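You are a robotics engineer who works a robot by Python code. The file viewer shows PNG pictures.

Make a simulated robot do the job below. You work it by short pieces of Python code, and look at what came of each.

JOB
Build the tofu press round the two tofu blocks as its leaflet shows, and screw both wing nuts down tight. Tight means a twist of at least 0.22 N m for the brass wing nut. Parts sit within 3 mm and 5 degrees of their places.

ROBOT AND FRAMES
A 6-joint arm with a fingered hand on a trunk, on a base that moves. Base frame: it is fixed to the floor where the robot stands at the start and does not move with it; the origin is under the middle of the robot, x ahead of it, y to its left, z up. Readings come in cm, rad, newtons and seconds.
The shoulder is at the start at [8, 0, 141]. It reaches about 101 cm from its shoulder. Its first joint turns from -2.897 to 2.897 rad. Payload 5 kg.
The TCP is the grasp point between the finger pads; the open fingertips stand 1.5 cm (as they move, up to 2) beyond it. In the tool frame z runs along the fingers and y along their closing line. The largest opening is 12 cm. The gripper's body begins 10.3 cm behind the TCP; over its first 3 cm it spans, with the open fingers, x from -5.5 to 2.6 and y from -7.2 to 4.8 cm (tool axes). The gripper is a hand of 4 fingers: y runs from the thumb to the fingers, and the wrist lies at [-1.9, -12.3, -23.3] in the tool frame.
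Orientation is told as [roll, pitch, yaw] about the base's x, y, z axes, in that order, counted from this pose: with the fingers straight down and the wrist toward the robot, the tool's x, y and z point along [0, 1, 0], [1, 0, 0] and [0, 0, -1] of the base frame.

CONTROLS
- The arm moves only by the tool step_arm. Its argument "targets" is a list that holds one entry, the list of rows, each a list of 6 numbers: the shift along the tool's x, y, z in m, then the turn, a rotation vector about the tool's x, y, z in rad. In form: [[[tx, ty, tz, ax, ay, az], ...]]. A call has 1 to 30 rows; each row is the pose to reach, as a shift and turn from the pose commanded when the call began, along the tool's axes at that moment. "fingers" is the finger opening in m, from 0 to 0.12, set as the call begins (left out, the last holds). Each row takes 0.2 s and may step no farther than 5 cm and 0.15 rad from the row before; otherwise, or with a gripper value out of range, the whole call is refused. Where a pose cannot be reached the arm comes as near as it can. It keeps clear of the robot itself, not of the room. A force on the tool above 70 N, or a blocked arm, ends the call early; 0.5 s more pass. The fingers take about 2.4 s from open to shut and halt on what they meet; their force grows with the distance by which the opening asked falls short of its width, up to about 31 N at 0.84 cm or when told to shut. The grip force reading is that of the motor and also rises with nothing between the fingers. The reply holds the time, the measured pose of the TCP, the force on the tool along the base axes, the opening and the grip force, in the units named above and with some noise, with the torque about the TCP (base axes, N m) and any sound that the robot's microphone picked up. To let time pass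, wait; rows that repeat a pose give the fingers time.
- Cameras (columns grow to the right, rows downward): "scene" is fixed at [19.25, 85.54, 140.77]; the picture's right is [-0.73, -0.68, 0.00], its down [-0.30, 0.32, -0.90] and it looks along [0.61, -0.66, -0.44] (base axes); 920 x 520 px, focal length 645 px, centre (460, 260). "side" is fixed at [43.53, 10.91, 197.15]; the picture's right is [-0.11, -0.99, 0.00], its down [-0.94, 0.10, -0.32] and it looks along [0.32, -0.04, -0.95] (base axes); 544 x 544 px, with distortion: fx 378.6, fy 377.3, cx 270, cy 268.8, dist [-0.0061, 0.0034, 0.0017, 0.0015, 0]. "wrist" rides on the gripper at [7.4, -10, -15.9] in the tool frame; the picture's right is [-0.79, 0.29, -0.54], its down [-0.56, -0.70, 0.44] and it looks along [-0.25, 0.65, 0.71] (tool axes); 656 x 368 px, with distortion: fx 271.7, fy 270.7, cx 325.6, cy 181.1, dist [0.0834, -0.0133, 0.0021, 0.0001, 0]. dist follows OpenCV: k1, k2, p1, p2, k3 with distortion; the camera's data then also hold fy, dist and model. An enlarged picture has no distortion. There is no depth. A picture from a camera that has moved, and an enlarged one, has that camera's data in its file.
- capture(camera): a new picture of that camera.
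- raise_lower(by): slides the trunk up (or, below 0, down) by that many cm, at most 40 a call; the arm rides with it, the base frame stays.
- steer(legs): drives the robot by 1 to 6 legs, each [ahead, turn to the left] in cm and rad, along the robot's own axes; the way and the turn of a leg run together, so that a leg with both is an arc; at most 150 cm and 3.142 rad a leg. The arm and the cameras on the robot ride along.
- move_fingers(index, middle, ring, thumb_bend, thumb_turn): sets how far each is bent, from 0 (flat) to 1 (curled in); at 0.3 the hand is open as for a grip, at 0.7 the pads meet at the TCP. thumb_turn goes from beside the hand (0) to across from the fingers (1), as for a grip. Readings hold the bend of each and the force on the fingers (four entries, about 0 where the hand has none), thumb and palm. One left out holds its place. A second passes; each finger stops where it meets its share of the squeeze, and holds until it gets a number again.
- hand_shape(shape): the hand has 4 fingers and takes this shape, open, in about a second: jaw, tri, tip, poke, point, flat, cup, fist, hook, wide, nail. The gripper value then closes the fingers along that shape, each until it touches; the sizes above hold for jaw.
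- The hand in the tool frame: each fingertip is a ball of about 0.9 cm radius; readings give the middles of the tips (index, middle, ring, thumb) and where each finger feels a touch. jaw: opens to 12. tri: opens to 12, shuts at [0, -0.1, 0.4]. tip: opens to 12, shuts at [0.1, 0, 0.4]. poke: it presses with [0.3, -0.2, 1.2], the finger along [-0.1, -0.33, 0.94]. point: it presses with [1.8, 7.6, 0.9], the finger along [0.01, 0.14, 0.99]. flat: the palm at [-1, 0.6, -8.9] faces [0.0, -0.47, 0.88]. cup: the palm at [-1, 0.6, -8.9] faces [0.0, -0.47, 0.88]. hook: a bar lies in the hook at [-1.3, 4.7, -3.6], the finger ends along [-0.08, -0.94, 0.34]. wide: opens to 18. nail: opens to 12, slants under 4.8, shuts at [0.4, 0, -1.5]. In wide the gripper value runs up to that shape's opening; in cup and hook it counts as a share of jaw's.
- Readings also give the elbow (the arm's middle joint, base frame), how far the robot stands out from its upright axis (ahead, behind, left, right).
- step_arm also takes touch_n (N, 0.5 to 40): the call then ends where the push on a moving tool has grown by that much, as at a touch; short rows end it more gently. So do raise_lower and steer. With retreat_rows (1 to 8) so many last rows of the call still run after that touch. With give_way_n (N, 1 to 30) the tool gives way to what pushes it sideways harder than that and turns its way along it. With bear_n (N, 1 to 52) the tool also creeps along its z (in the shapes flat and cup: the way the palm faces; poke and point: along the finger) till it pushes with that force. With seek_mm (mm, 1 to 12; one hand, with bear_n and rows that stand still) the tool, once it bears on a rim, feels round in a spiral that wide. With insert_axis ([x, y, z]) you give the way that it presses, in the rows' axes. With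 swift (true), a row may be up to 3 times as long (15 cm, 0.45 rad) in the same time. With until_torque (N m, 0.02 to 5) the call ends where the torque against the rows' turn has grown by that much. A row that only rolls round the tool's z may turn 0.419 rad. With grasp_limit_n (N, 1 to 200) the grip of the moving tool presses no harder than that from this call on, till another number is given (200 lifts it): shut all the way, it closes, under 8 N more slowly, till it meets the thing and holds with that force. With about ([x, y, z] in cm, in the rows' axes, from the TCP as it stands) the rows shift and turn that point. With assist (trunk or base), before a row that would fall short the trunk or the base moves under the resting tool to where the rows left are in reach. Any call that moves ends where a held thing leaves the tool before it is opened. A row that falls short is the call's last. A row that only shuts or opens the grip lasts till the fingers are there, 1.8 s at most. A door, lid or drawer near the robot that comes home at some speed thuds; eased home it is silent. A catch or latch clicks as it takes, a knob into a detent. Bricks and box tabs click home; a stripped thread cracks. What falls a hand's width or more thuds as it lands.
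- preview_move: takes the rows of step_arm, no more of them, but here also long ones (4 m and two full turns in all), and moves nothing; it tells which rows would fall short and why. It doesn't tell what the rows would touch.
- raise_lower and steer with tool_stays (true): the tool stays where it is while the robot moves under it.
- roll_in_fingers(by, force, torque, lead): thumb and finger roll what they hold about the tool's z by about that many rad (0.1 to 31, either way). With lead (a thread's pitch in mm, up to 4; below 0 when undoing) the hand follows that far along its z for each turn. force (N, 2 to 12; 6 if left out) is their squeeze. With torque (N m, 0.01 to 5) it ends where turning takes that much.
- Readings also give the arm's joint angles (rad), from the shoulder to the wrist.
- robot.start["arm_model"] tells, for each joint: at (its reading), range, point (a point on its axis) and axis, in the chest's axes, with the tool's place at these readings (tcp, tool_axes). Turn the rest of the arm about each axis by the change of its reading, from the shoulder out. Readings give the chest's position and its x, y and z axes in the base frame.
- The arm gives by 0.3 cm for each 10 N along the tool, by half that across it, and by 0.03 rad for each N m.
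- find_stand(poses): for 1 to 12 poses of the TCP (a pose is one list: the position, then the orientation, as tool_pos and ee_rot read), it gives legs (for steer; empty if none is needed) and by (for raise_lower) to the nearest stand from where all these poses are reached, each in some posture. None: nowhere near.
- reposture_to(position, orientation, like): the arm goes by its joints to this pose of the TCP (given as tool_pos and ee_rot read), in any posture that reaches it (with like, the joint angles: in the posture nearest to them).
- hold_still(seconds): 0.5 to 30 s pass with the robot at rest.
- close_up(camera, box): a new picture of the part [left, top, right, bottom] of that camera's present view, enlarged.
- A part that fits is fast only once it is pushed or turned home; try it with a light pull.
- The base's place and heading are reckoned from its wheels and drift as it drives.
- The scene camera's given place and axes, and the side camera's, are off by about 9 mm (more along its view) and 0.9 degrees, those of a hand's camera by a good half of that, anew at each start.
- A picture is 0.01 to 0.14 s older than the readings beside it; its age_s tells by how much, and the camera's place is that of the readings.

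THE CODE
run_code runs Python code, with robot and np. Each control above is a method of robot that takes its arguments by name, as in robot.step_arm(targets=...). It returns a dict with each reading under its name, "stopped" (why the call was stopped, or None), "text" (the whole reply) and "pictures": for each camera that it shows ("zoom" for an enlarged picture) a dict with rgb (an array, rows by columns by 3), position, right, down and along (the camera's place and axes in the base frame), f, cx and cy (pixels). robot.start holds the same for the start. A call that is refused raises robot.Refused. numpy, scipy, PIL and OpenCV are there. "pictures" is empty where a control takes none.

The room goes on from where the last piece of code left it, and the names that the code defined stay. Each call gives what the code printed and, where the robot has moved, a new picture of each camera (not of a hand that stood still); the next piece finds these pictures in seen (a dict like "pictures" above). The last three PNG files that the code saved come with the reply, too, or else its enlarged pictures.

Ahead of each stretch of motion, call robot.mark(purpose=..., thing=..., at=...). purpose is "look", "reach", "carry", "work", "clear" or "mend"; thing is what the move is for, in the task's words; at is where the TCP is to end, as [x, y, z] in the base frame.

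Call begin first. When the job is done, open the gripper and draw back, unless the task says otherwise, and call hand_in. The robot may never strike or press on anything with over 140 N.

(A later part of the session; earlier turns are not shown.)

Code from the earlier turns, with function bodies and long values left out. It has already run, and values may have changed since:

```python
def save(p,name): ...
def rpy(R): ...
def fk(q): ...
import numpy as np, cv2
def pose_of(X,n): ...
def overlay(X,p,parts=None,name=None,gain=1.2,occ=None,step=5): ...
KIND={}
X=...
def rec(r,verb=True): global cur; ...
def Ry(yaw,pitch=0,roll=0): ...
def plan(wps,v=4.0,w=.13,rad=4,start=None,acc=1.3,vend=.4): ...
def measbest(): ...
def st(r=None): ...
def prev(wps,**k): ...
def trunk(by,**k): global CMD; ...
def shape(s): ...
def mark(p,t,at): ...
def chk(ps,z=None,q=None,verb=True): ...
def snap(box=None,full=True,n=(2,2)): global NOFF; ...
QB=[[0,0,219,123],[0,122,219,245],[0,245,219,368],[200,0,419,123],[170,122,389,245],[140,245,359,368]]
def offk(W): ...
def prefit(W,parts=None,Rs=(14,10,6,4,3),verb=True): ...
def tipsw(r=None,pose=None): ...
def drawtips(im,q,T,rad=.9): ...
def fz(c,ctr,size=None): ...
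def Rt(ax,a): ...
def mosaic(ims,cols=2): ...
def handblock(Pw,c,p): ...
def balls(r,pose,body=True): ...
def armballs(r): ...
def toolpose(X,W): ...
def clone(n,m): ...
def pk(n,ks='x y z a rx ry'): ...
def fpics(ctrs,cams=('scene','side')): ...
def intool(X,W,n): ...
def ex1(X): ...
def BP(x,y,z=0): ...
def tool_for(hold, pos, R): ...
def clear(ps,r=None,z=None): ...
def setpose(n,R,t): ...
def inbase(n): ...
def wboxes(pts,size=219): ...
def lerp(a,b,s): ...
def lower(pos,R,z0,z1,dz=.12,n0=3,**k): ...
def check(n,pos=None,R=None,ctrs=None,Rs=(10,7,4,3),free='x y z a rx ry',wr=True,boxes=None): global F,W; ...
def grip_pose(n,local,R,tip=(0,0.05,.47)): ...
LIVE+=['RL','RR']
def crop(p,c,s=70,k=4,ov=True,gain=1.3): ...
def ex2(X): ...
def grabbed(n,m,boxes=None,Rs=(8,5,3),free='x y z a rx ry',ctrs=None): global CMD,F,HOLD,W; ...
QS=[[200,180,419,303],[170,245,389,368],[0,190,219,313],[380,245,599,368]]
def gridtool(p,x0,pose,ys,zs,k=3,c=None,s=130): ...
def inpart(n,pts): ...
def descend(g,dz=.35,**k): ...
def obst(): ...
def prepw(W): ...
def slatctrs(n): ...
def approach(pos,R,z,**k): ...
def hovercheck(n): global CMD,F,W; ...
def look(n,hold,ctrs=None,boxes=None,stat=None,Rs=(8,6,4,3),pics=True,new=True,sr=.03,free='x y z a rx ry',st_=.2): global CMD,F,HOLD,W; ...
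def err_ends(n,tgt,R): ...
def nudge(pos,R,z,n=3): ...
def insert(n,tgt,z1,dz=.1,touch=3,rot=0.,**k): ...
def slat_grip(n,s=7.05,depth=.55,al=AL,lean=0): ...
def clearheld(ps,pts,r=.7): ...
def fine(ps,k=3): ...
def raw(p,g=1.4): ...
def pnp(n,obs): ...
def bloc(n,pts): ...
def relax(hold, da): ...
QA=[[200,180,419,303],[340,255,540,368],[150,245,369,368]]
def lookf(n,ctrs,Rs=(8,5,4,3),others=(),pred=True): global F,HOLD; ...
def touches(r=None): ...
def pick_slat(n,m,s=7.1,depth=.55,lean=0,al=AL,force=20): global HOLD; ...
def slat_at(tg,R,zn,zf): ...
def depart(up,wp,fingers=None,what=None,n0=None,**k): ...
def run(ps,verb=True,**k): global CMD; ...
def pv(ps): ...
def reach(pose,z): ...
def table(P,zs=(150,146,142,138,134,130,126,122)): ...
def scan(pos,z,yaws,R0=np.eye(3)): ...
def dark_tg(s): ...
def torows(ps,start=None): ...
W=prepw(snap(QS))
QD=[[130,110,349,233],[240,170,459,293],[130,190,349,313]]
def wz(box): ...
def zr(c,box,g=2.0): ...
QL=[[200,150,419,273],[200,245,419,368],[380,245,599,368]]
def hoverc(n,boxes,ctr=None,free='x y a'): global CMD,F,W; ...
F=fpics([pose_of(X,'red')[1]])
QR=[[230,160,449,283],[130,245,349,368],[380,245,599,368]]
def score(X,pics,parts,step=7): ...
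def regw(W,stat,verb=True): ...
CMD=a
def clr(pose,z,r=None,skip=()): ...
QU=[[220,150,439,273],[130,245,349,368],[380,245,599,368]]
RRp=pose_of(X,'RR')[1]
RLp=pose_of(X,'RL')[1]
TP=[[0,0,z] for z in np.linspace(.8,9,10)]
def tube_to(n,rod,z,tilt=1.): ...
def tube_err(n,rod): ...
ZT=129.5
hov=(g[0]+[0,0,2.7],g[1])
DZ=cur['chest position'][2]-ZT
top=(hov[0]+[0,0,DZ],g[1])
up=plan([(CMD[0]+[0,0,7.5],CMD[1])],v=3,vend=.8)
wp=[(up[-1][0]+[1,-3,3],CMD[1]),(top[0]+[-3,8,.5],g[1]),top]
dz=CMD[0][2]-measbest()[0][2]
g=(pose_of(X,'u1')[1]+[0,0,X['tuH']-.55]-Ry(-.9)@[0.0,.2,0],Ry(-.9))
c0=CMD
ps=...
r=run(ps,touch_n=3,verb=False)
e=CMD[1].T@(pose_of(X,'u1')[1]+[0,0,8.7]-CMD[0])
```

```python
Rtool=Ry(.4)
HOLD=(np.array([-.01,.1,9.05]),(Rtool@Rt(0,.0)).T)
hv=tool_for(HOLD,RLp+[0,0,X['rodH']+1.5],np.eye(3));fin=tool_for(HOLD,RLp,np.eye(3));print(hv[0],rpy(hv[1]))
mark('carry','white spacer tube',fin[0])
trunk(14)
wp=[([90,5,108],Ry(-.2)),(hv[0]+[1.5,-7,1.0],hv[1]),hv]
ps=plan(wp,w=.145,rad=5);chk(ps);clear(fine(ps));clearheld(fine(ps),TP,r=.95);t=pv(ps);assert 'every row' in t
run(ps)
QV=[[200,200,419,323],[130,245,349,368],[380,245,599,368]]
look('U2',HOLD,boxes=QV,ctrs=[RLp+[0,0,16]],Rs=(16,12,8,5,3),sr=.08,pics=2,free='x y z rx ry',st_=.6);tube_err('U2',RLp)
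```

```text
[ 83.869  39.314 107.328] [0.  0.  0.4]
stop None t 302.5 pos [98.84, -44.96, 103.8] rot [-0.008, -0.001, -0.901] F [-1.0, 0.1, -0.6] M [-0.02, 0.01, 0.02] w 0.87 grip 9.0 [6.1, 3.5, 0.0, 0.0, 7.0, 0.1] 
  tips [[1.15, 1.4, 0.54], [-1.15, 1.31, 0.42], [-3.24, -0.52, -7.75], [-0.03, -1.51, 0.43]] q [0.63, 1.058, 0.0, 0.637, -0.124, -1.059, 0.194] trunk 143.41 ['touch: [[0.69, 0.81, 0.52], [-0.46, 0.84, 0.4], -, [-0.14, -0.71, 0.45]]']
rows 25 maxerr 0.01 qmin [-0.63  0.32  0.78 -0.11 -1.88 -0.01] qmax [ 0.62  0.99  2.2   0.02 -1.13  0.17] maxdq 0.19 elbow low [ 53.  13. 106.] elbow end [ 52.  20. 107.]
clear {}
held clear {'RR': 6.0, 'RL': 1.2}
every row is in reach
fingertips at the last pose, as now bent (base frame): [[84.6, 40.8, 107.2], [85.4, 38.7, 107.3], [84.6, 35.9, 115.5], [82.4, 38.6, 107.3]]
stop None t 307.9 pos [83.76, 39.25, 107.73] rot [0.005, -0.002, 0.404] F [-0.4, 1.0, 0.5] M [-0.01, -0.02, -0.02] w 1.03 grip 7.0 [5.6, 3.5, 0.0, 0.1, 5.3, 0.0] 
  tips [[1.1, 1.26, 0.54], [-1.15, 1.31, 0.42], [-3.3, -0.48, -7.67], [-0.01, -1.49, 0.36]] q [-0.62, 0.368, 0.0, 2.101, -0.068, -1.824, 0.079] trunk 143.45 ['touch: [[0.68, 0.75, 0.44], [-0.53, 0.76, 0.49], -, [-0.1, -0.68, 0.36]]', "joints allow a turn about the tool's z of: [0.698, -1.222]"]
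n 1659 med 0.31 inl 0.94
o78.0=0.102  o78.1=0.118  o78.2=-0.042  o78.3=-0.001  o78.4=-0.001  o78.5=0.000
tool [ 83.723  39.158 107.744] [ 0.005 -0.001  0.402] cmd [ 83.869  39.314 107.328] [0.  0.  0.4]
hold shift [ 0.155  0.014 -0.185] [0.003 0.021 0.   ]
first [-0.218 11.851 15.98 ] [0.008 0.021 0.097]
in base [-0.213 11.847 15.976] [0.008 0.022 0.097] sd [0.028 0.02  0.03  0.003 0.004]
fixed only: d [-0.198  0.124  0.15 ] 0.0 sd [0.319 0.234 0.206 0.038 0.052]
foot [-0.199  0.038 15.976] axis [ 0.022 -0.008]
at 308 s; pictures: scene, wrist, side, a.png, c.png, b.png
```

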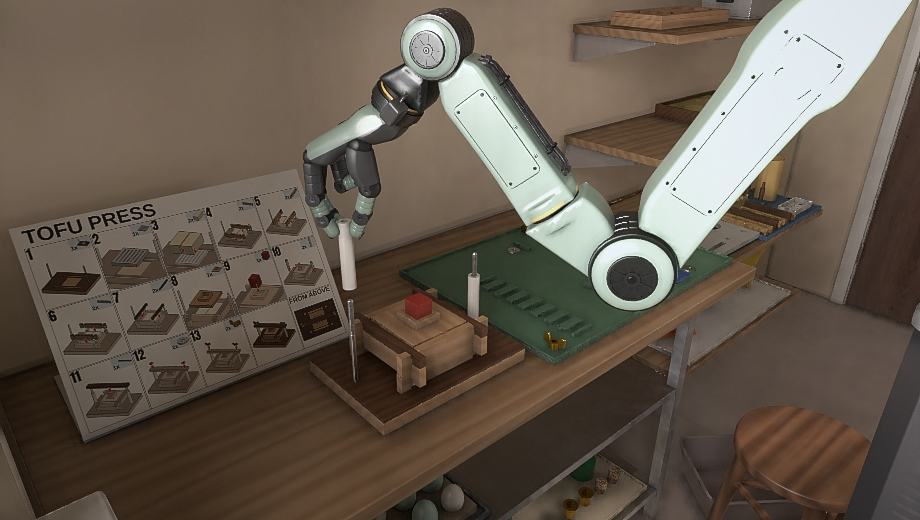

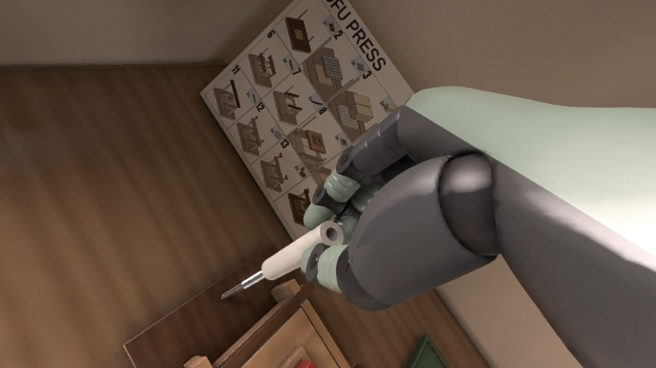

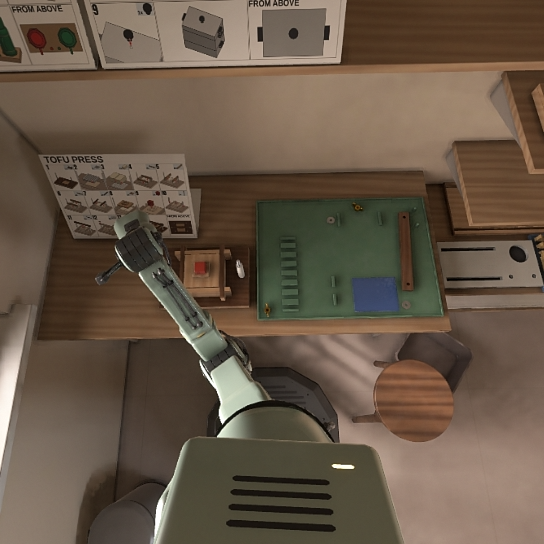

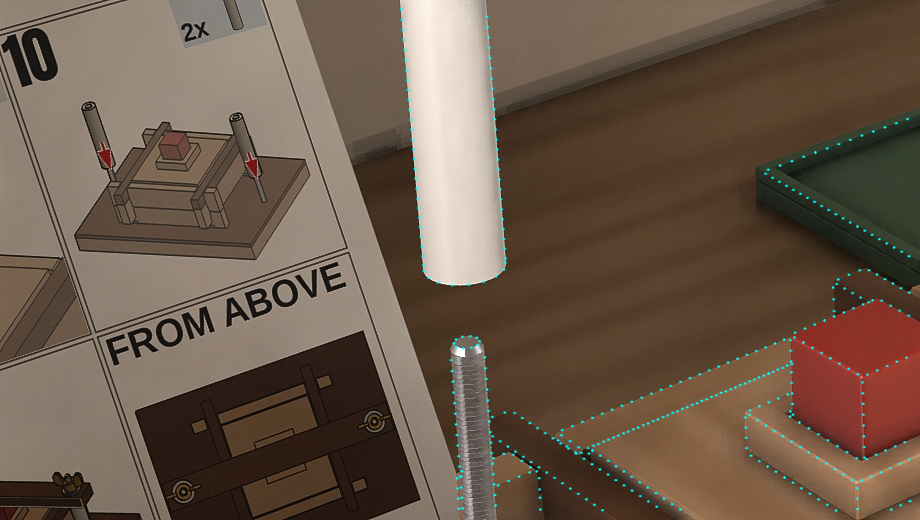

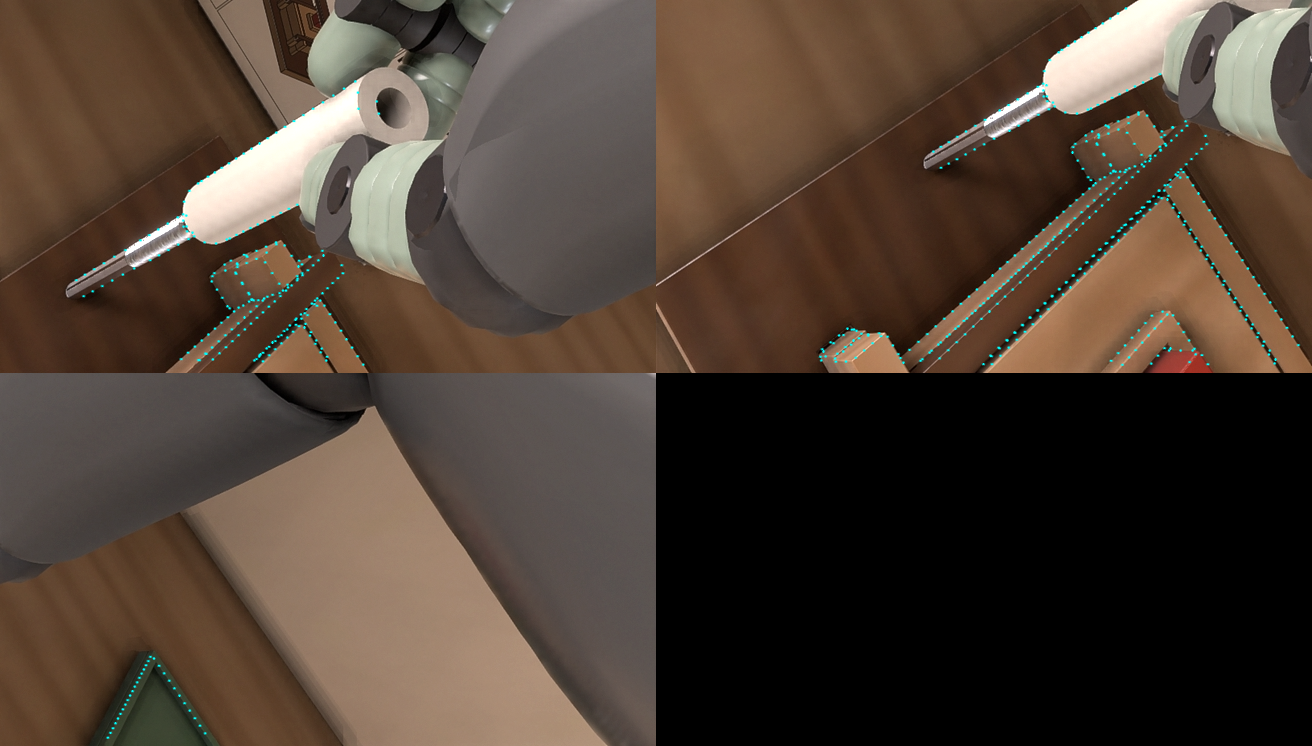

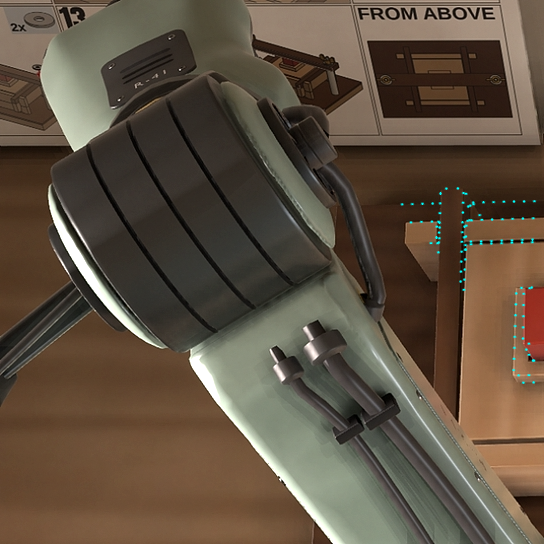

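```python
a=tube_to('U2',RLp,X['rodH']+.35)
print(a[0],rpy(a[1]),CMD[0])
ps=plan([(a[0]+[0,0,.3],a[1]),a],v=.5,w=.03,rad=.15,acc=.3,vend=.15)
print(len(ps),pv(ps))
run(ps)
HOLD=look('U2',HOLD,boxes=QV,ctrs=[RLp+[0,0,16]],Rs=(10,7,5,3),sr=.04,free='x y z rx ry',st_=.3)
tube_err('U2',RLp)
```

```text
[ 83.727  39.192 105.99 ] [-0.011 -0.019  0.402] [ 83.723  39.158 107.744]
every row is in reach
fingertips at the last pose, as now bent (base frame): [[84.6, 40.8, 105.5], [85.4, 38.7, 105.6], [84.5, 36.0, 113.7], [82.4, 38.7, 105.7]]
5 every row is in reach
fingertips at the last pose, as now bent (base frame): [[84.6, 40.8, 105.5], [85.4, 38.7, 105.6], [84.5, 36.0, 113.7], [82.4, 38.7, 105.7]]
stop None t 309.2 pos [83.81, 39.43, 105.97] rot [-0.006, -0.015, 0.405] F [-0.6, -0.1, 1.1] M [-0.02, 0.03, -0.01] w 1.03 grip 6.8 [5.7, 3.5, 0.0, 0.1, 5.3, 0.0] 
  tips [[1.1, 1.26, 0.54], [-1.15, 1.31, 0.42], [-3.3, -0.48, -7.67], [-0.01, -1.49, 0.36]] q [-0.628, 0.33, 0.0, 2.091, -0.082, -1.761, 0.077] trunk 143.45 ['touch: [[0.66, 0.8, 0.52], [-0.51, 0.8, 0.44], -, [-0.12, -0.72, 0.26]]', "joints allow a turn about the tool's z of: [0.873, -1.222]"]
n 1653 med 0.29 inl 0.94
o79.0=0.044  o79.1=0.077  o79.2=0.036  o79.3=-0.000  o79.4=-0.000  o79.5=-0.001
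tool [ 83.745  39.323 105.997] [-0.009 -0.016  0.403] cmd [ 83.727  39.192 105.99 ] [-0.011 -0.019  0.402]
hold shift [ 0.023 -0.04  -0.106] [-0.001 -0.003  0.   ]
first [-0.087 11.971 14.338] [0.001 0.    0.098]
in base [-0.082 11.967 14.337] [ 0.    -0.     0.098] sd [0.029 0.02  0.032 0.003 0.004]
fixed only: d [-0.069  0.046  0.051] 0.0 sd [0.194 0.142 0.134 0.022 0.03 ]
foot [-0.058  0.144 14.337] axis [-0. -0.]
at 309 s; pictures: scene, wrist, side, a.png, c.png
```

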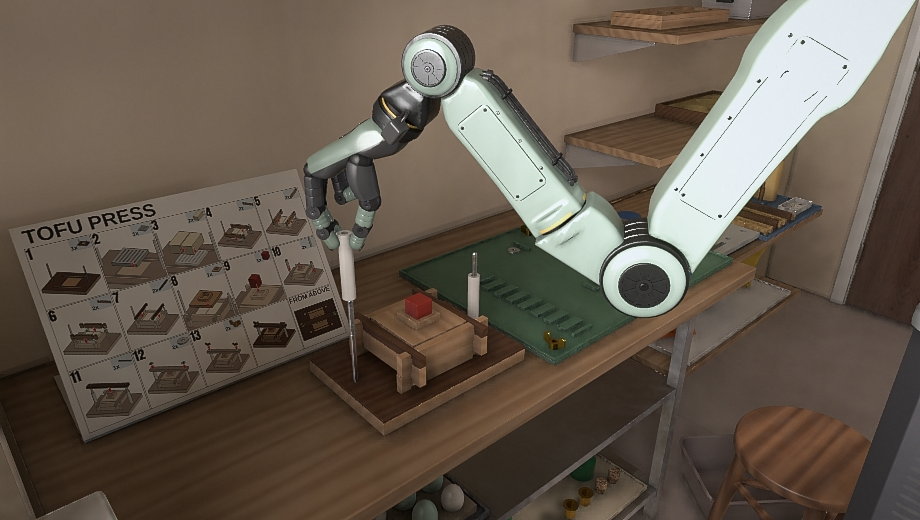

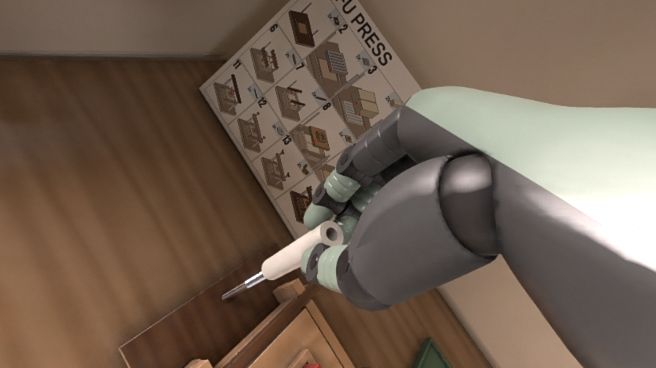

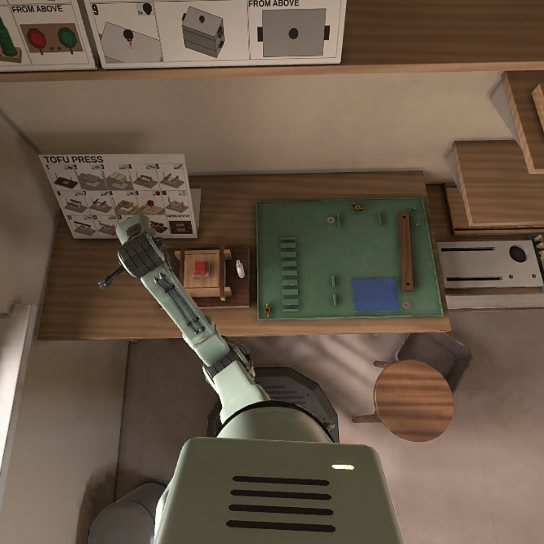

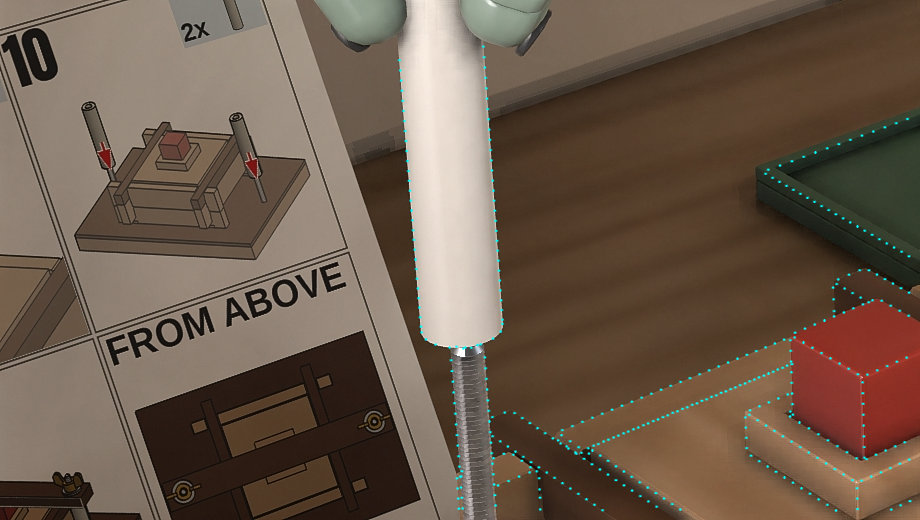

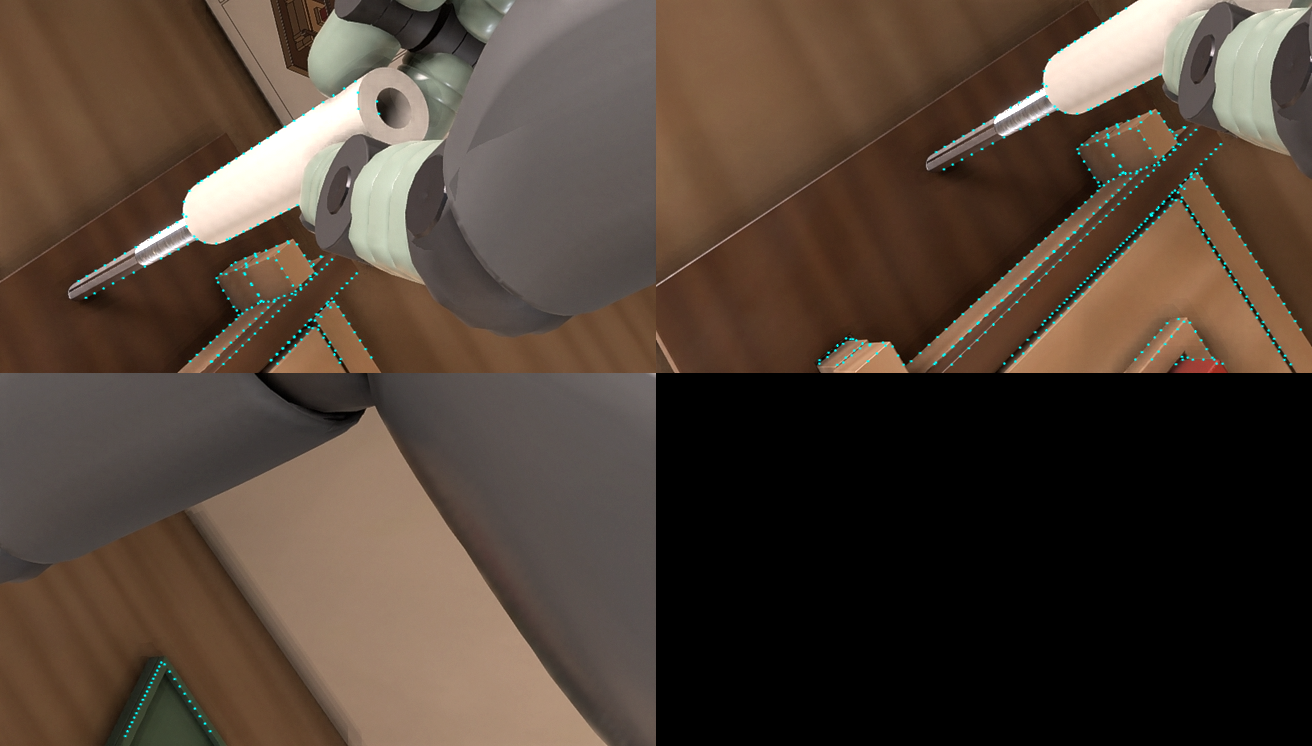

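```python
import inspect
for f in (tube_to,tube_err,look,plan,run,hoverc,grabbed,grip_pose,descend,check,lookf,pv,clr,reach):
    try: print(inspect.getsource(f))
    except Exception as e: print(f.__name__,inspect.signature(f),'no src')
print({k:round(v,3) for k,v in X.items() if k.startswith('U') or 'tube' in k.lower() or k.startswith('rod') or k.startswith('bar') or k.startswith('w1') or k.startswith('n1')or k.startswith('w2') or k.startswith('n2')})
print(KIND)
print(LIVE)
```

```text
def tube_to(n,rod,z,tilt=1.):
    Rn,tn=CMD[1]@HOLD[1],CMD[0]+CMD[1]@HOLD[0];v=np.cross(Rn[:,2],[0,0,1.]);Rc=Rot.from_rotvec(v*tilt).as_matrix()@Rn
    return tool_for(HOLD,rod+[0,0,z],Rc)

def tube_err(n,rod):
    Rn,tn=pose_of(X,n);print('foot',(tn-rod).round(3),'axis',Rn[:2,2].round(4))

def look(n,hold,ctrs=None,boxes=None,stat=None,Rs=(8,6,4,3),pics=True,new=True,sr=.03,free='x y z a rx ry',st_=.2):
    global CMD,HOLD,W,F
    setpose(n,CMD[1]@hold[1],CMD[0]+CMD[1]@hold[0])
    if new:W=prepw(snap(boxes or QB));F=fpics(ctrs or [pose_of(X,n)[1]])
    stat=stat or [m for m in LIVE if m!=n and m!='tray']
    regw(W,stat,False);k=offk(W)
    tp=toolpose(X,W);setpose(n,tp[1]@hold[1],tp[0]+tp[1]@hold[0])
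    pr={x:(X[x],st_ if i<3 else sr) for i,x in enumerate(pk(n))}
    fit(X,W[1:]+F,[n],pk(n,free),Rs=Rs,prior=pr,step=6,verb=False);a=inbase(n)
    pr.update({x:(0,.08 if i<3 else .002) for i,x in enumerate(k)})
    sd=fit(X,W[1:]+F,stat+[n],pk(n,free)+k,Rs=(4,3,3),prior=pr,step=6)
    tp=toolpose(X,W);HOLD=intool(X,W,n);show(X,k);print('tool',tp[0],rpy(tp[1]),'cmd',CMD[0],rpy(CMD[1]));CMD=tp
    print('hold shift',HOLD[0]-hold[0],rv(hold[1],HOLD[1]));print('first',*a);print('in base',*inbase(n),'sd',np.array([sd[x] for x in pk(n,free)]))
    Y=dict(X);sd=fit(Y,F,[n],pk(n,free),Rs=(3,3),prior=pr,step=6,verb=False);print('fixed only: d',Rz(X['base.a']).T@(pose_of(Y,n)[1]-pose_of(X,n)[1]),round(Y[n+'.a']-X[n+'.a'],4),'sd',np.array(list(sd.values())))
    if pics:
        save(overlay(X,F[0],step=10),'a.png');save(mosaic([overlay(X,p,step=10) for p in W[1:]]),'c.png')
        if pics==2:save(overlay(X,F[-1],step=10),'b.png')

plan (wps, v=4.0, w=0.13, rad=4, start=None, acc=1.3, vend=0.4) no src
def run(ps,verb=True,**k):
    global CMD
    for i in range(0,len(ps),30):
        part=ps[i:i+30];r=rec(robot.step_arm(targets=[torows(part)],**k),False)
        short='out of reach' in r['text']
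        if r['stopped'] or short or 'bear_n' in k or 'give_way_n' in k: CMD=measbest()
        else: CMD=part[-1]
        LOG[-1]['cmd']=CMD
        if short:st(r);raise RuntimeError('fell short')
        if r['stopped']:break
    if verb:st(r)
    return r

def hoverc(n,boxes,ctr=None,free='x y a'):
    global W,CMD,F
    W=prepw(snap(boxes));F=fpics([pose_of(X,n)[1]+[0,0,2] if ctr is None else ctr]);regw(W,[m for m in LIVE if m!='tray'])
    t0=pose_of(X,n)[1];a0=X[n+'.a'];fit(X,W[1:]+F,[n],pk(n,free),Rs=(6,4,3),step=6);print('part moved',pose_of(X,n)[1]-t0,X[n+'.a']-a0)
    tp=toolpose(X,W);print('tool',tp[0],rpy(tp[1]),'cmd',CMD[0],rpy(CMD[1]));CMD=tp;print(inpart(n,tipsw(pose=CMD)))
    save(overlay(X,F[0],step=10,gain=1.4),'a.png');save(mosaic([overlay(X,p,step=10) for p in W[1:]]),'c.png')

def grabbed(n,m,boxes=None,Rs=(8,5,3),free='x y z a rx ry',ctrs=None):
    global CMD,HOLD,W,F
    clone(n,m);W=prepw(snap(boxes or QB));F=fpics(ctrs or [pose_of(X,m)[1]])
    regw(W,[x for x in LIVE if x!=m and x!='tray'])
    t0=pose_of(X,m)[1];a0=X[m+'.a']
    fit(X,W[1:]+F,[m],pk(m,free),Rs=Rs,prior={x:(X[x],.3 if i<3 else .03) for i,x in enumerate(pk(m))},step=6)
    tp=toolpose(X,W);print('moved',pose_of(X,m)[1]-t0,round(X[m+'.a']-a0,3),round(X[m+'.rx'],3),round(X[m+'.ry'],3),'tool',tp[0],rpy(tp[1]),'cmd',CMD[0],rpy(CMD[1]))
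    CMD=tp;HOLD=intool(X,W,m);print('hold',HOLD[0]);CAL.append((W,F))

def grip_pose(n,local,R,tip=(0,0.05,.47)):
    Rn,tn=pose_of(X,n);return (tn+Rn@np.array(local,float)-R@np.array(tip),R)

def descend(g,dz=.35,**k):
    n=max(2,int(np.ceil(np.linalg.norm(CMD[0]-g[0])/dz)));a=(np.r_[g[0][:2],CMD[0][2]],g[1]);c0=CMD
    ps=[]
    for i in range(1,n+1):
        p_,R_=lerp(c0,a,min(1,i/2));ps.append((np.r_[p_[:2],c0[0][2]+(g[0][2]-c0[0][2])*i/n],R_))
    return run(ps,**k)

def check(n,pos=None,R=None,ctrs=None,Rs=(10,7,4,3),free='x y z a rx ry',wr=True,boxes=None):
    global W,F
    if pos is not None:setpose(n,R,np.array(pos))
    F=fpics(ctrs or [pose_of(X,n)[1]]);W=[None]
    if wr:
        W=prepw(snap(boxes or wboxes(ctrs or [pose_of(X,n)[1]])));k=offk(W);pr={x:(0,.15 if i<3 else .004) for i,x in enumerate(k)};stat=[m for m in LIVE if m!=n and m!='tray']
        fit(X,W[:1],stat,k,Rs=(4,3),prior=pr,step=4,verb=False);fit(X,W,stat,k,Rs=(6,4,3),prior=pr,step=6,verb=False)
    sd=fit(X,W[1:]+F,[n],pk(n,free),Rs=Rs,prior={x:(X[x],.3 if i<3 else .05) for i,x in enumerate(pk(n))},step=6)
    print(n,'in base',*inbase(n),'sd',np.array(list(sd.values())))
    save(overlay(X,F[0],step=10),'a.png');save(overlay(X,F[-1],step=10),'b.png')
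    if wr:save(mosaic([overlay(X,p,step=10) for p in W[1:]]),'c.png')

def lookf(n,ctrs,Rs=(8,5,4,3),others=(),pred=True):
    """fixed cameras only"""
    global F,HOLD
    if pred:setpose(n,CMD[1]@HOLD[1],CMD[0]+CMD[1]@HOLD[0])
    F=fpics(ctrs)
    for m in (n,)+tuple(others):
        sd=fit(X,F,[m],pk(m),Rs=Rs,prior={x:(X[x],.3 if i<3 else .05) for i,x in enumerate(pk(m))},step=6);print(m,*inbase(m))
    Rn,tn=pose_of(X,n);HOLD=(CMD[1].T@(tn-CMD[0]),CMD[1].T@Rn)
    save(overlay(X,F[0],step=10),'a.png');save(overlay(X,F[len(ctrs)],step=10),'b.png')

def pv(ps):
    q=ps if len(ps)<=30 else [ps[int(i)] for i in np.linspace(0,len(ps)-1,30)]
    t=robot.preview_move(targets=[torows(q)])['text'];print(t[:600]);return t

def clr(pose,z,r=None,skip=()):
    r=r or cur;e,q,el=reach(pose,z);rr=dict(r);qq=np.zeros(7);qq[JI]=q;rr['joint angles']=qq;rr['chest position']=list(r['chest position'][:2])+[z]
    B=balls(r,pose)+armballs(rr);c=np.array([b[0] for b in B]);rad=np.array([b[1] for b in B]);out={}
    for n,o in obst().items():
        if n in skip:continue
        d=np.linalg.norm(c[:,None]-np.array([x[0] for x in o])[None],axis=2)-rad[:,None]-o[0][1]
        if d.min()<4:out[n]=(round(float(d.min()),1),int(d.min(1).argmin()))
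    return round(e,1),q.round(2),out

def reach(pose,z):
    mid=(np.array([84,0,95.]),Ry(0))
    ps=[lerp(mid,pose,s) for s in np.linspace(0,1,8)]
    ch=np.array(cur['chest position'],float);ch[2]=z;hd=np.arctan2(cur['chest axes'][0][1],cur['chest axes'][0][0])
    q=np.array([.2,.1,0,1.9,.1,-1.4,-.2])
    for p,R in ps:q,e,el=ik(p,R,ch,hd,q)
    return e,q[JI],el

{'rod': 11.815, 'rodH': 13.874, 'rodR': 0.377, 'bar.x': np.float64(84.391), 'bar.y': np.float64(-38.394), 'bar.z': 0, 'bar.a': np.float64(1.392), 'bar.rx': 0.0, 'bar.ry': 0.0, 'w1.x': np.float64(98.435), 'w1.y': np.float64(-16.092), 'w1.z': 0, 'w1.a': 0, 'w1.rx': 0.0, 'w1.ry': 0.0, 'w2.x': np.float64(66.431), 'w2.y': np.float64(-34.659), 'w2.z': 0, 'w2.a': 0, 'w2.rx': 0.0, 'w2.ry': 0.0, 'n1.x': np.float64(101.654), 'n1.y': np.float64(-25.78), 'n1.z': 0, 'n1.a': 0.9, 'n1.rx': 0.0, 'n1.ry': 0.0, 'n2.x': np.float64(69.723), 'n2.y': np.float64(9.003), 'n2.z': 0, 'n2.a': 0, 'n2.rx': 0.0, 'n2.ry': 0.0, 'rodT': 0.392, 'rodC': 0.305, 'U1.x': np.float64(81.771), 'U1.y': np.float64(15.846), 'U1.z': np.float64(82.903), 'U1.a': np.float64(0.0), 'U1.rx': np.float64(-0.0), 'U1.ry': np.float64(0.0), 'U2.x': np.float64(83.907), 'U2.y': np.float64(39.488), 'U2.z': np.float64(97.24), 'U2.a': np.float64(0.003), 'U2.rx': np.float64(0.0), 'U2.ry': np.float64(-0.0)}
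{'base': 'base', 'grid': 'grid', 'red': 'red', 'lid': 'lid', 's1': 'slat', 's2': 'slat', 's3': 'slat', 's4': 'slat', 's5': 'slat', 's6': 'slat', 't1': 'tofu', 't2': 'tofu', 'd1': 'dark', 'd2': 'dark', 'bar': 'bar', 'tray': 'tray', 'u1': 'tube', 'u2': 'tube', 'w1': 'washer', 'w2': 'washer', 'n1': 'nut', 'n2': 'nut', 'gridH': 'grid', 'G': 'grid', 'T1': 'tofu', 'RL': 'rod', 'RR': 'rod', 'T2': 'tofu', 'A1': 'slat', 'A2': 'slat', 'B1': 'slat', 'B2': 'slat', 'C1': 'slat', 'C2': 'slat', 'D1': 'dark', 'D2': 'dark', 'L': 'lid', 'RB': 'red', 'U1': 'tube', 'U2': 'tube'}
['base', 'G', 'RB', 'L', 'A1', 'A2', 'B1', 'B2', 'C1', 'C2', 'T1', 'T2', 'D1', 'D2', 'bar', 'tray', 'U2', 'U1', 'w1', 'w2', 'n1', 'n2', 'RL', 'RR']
at 309 s; pictures: none, as the robot has not moved
```

```python
zs=[14.2,14.08,13.95,13.8,13.6,13.3,12.8,12,11,9.8,8.4,7,5.6,4.2,3,2,1.2,.7,.4,.2,.05,-.08,-.2]
ps=[tube_to('U2',RLp,z) for z in zs]
print(ps[0][0]-CMD[0]);pv(ps)
r=run(ps,touch_n=5)
setpose('U2',CMD[1]@HOLD[1],CMD[0]+CMD[1]@HOLD[0]);tube_err('U2',RLp)
```

```text
Traceback (most recent call last):
  File "code178", line 2, in <module>
    ps=[tube_to('U2',RLp,z) for z in zs]
        ~~~~~~~^^^^^^^^^^^^
  File "code170", line 2, in tube_to
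    Rn,tn=CMD[1]@HOLD[1],CMD[0]+CMD[1]@HOLD[0];v=np.cross(Rn[:,2],[0,0,1.]);Rc=Rot.from_rotvec(v*tilt).as_matrix()@Rn
                 ~~~~^^^
TypeError: 'NoneType' object is not subscriptable
at 309 s; pictures: none, as the robot has not moved
```

```python
HOLD=intool(X,W,'U2');print(HOLD[0],CMD[0]+CMD[1]@HOLD[0],pose_of(X,'U2')[1])
zs=[14.2,14.08,13.95,13.8,13.6,13.3,12.8,12,11,9.8,8.4,7,5.6,4.2,3,2,1.2,.7,.4,.2,.05,-.08,-.2]
ps=[tube_to('U2',RLp,z) for z in zs]
print(ps[0][0]-CMD[0]);t=pv(ps)
assert 'every row' in t and np.linalg.norm(ps[0][0]-CMD[0])<.3
r=run(ps,touch_n=5)
setpose('U2',CMD[1]@HOLD[1],CMD[0]+CMD[1]@HOLD[0]);tube_err('U2',RLp)
```

```text
[0.168 0.075 8.758] [83.907 39.488 97.24 ] [83.907 39.488 97.24 ]
[ 0.06  -0.143 -0.137]
every row is in reach
fingertips at the last pose, as now bent (base frame): [[84.6, 40.6, 90.9], [85.5, 38.6, 91.1], [84.5, 35.9, 99.2], [82.5, 38.5, 91.1]]
stop stopped in row 23: the force on the tool changed by as much as was asked; the commanded pose now lies on the row's line, as far along as the tool got t 317.3 pos [83.91, 39.07, 91.7] rot [-0.006, -0.015, 0.405] F [-0.2, 0.2, 0.2] M [0.03, -0.03, 0.02] w 1.02 grip 10.3 [5.9, 2.8, 0.1, 0.0, 7.5, 0.0] 
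  tips [[1.1, 1.26, 0.54], [-1.21, 1.23, 0.36], [-3.3, -0.48, -7.67], [-0.01, -1.49, 0.36]] q [-0.625, 0.148, 0.0, 1.868, -0.08, -1.358, 0.106] trunk 143.44 ['touch: [[0.82, 0.78, 0.5], [-0.56, 0.81, 0.26], -, [-0.13, -0.7, 0.27]]', "joints allow a turn about the tool's z of: [1.571, -1.92]", "stopped in row 23: the force on the tool changed by as much as was asked; the commanded pose now lies on the row's line, as far along as the tool got"]
foot [-0.113 -0.077 -0.035] axis [ 0.002 -0.002]
at 317 s; pictures: scene, wrist, side
```

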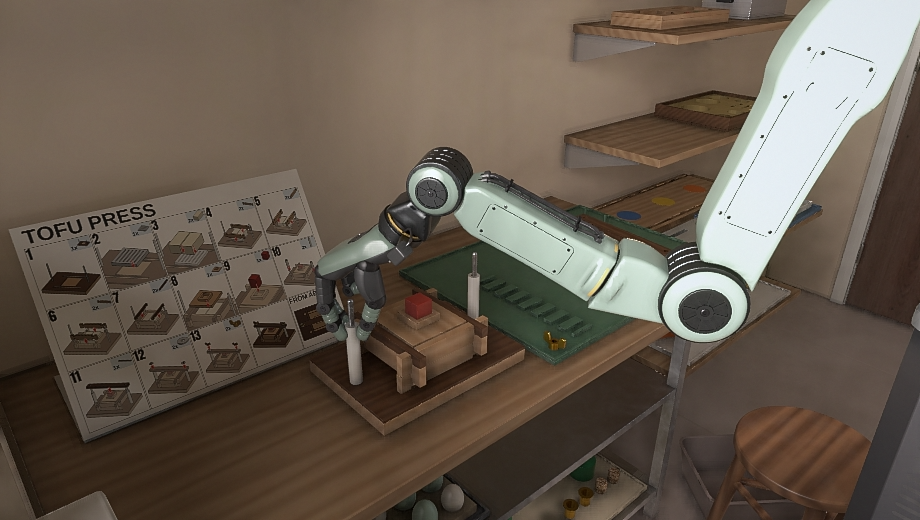

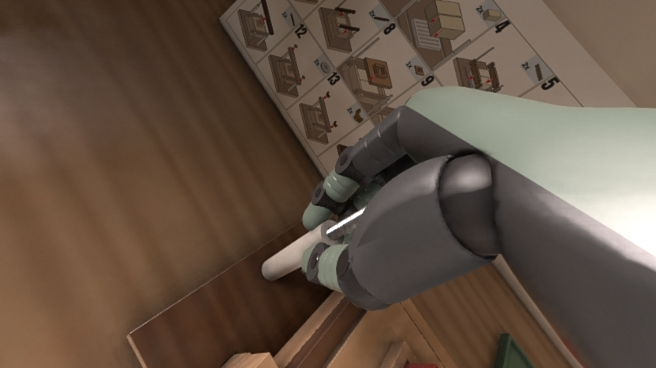

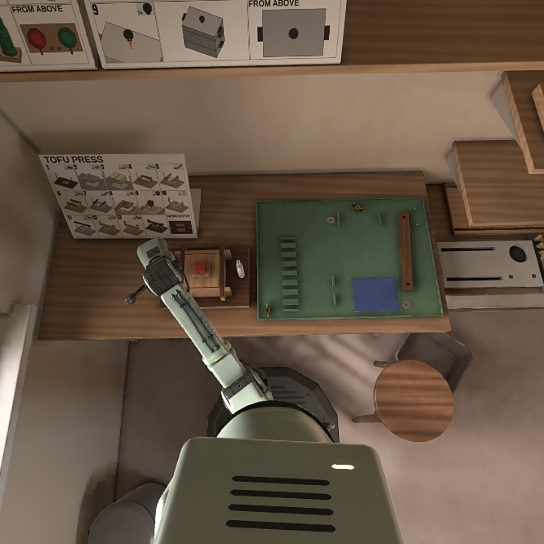

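```python
z1=robot.close_up(camera='scene',box=[60,300,330,440])['pictures']['zoom']['rgb'];save(z1,'a.png')
z2=robot.close_up(camera='side',box=[340,195,450,315])['pictures']['zoom']['rgb'];save(z2,'b.png')
z3=robot.close_up(camera='wrist',box=[210,0,400,160])['pictures']['zoom']['rgb'];save(z3,'c.png')
print(QB,QD,QL,QS,QA,QR,QU,QV)
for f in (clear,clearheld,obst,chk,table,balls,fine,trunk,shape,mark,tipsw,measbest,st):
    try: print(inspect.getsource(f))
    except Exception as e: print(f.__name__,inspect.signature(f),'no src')
```

```text
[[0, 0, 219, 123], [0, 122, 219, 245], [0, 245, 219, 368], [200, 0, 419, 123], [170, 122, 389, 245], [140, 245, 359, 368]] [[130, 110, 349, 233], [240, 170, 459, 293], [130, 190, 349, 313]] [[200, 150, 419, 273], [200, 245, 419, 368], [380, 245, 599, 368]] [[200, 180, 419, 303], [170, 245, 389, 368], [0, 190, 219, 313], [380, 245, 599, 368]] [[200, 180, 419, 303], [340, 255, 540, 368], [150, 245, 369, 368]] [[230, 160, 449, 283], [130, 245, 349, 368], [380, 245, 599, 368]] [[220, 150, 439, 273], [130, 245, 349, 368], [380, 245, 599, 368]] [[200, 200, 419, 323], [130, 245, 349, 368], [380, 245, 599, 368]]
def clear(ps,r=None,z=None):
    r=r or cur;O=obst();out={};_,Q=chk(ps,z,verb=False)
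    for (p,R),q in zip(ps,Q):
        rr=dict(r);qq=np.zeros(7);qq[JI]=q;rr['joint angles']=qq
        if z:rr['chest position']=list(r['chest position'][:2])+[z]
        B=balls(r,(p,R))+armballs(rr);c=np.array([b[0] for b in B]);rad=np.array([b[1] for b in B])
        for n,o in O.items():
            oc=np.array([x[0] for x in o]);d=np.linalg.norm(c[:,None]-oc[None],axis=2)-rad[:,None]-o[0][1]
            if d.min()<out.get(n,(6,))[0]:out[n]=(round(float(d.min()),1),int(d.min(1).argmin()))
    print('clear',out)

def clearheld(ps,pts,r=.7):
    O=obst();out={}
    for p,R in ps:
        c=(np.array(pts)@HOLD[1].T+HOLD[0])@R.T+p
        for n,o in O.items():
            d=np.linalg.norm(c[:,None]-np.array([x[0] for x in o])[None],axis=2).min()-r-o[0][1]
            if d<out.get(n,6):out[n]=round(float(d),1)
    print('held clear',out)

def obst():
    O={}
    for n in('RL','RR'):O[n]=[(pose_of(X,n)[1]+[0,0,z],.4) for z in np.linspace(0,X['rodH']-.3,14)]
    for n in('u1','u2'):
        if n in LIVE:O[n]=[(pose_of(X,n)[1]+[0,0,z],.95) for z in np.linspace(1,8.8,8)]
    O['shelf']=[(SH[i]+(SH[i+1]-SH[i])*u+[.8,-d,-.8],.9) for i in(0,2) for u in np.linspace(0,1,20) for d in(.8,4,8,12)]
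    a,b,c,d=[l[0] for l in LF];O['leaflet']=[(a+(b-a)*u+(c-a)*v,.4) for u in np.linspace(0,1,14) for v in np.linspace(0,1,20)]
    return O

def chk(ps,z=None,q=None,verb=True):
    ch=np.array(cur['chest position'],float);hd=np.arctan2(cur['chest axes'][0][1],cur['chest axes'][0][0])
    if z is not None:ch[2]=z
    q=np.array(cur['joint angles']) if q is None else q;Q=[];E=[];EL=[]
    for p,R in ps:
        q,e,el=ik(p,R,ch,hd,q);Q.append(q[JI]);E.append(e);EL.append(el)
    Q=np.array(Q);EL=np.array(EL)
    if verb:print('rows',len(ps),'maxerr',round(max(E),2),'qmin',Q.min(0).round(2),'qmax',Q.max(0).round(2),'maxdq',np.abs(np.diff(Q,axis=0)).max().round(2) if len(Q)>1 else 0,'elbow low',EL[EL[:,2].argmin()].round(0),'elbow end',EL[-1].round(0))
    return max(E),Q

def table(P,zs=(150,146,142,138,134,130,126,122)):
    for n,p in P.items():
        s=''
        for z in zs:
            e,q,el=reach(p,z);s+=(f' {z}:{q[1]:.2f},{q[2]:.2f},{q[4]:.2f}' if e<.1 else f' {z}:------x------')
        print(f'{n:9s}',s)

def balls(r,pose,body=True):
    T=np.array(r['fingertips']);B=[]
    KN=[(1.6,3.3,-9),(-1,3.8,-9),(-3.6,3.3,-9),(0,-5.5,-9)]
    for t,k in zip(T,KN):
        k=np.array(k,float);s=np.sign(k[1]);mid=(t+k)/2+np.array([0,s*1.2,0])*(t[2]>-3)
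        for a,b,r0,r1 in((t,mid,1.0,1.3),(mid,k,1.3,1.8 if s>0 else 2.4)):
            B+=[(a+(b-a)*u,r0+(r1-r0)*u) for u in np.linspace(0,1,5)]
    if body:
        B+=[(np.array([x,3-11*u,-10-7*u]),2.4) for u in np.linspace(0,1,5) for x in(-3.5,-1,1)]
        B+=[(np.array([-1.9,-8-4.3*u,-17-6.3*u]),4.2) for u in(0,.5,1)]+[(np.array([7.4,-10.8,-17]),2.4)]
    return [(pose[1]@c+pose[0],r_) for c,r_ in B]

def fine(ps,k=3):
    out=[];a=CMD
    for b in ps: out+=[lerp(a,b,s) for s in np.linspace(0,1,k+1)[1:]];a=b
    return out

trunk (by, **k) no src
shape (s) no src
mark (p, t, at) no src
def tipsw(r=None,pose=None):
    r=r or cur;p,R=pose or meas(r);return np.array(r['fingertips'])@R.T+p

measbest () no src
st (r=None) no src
at 317 s; pictures: a.png, b.png, c.png
```

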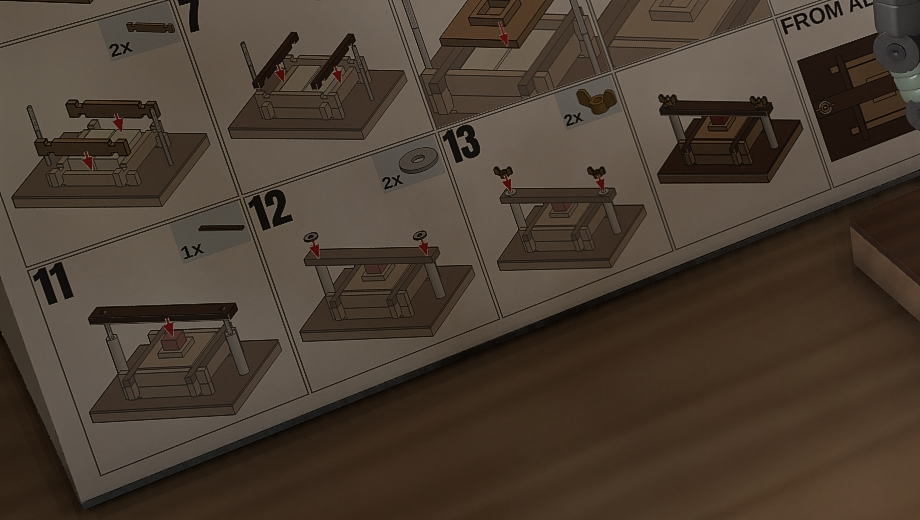

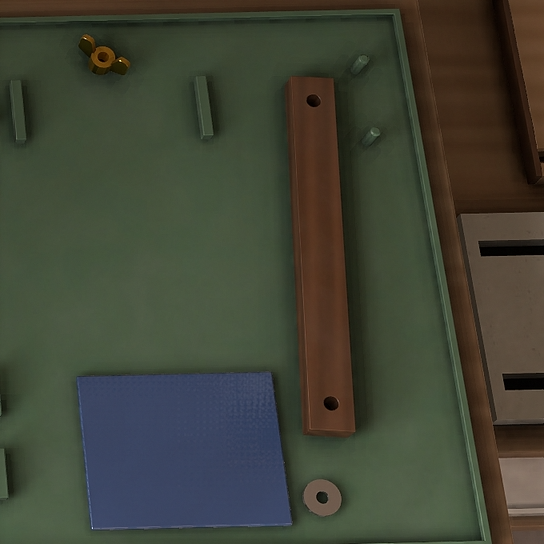

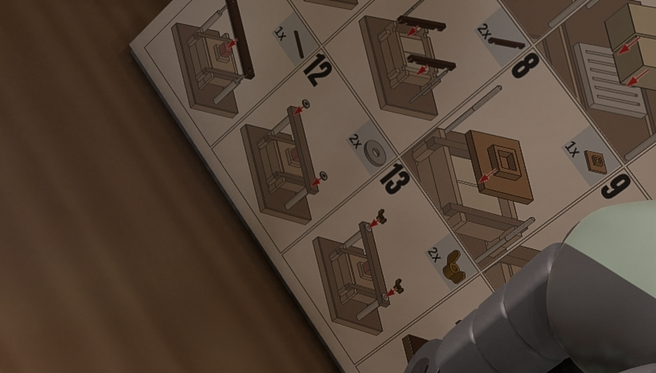

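```python
setpose('U2',np.eye(3),RLp)
Rn,tn=pose_of(X,'bar');print(tn)
yb=X['bar.a']-np.pi
gb=grip_pose('bar',(0,0,1.14),Ry(yb),tip=(0,0,.4));print(gb[0])
c=CMD
wps=[(c[0]+[0,0,10],c[1]),(np.array([83,14,102.]),Ry(-.15)),(np.array([83.5,-20,97.]),Ry(-1.2)),(gb[0]+[0,0,9],gb[1]),(gb[0]+[0,0,3.6],gb[1])]
ps=plan(wps,v=4.5,w=.14,rad=2.5)
print(len(ps));chk(ps);clear(ps[6:]);pv(ps)
for p in ps[:10]:print(p[0])
```

```text
[ 84.391 -38.394  80.982]
[ 84.391 -38.394  82.522]
25
rows 25 maxerr 0.01 qmin [-0.63  0.09  0.96 -0.59 -1.74  0.09] qmax [ 0.56  0.63  2.28 -0.08 -1.3   1.17] maxdq 0.17 elbow low [ 44.  11. 103.] elbow end [ 58.  -5. 113.]
clear {'RR': (3.9, 30)}
every row is in reach
fingertips at the last pose, as now bent (base frame): [[85.4, -39.9, 86.0], [83.1, -39.4, 86.0], [81.3, -37.3, 94.1], [84.8, -36.9, 86.1]]
[83.709 39.083 92.932]
[83.709 39.083 95.479]
[83.709 39.073 99.274]
[ 83.625  36.095 101.67 ]
[ 83.5    31.688 101.736]
[ 83.376  27.281 101.802]
[ 83.251  22.875 101.867]
[ 83.126  18.468 101.933]
[ 83.027  14.062 101.903]
[ 83.063   9.688 101.366]
at 317 s; pictures: scene, wrist, side
```

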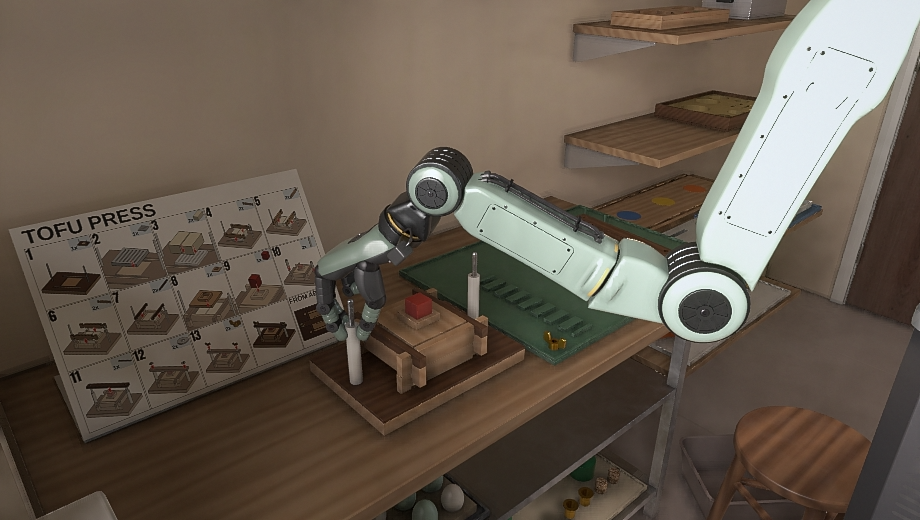

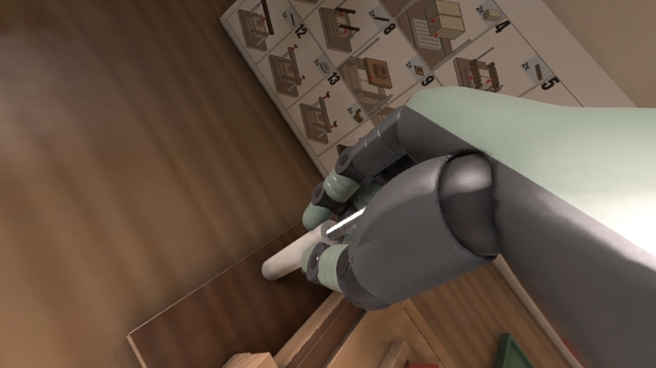

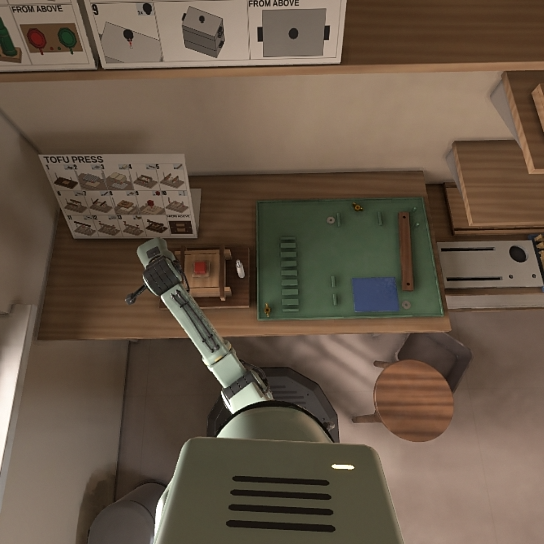

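```python
mark('clear','tube',CMD[0]);run([CMD],fingers=.028)
mark('reach','bar',gb[0]);run(ps,fingers=.048)
print(cur['fingertips'])
hoverc('bar',[[200,150,419,273],[90,20,309,143],[330,245,549,368]],free='x y a')
```

```text
stop None t 318.8 pos [83.86, 39.13, 91.68] rot [-0.006, -0.015, 0.405] F [-0.1, 0.3, 0.0] M [-0.02, 0.05, 0.03] w 2.88 grip 0.0 [0.0, 0.1, 0.0, 0.0, 0.0, 0.0] 
  tips [[1.15, 2.32, 0.51], [-1.16, 2.11, 0.45], [-3.32, -0.87, -6.62], [-0.04, -2.41, 0.33]] q [-0.625, 0.148, 0.0, 1.866, -0.08, -1.358, 0.106] trunk 143.45 ['mean force: [0.13, 0.08, 0.67]', "joints allow a turn about the tool's z of: [1.571, -1.92]"]
stop None t 324.2 pos [84.43, -38.47, 86.32] rot [0.008, 0.0, -1.747] F [0.0, 0.2, -0.6] M [0.02, 0.03, -0.01] w 4.8 grip 0.0 [0.0, 0.1, 0.0, 0.1, 0.0, 0.1] 
  tips [[1.12, 3.29, 0.45], [-1.14, 3.25, 0.45], [-3.26, -0.81, -6.55], [-0.13, -3.39, 0.28]] q [0.559, 0.623, 0.0, 0.976, -0.583, -1.304, 1.162] trunk 143.45 ["joints allow a turn about the tool's z of: [0.524, -2.094]"]
[[1.12, 3.29, 0.45], [-1.14, 3.25, 0.45], [-3.26, -0.81, -6.55], [-0.13, -3.39, 0.28]]
reg 0.731 [np.float64(0.062), np.float64(-0.061), np.float64(0.18), np.float64(-0.0), np.float64(-0.001), np.float64(-0.0)]
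n 690 med 0.44 inl 0.94
part moved [-0.034 -0.01   0.   ] 0.002649370782808802
tool [ 84.541 -38.39   86.509] [ 0.008 -0.    -1.746] cmd [ 84.391 -38.394  86.122] [ 0.     0.    -1.749]
[[-3.243 -1.303  5.086]
 [-3.204  0.957  5.069]
 [ 0.856  3.132 12.052]
 [ 3.436 -0.05   5.246]]
at 324 s; pictures: scene, wrist, side, a.png, c.png
```

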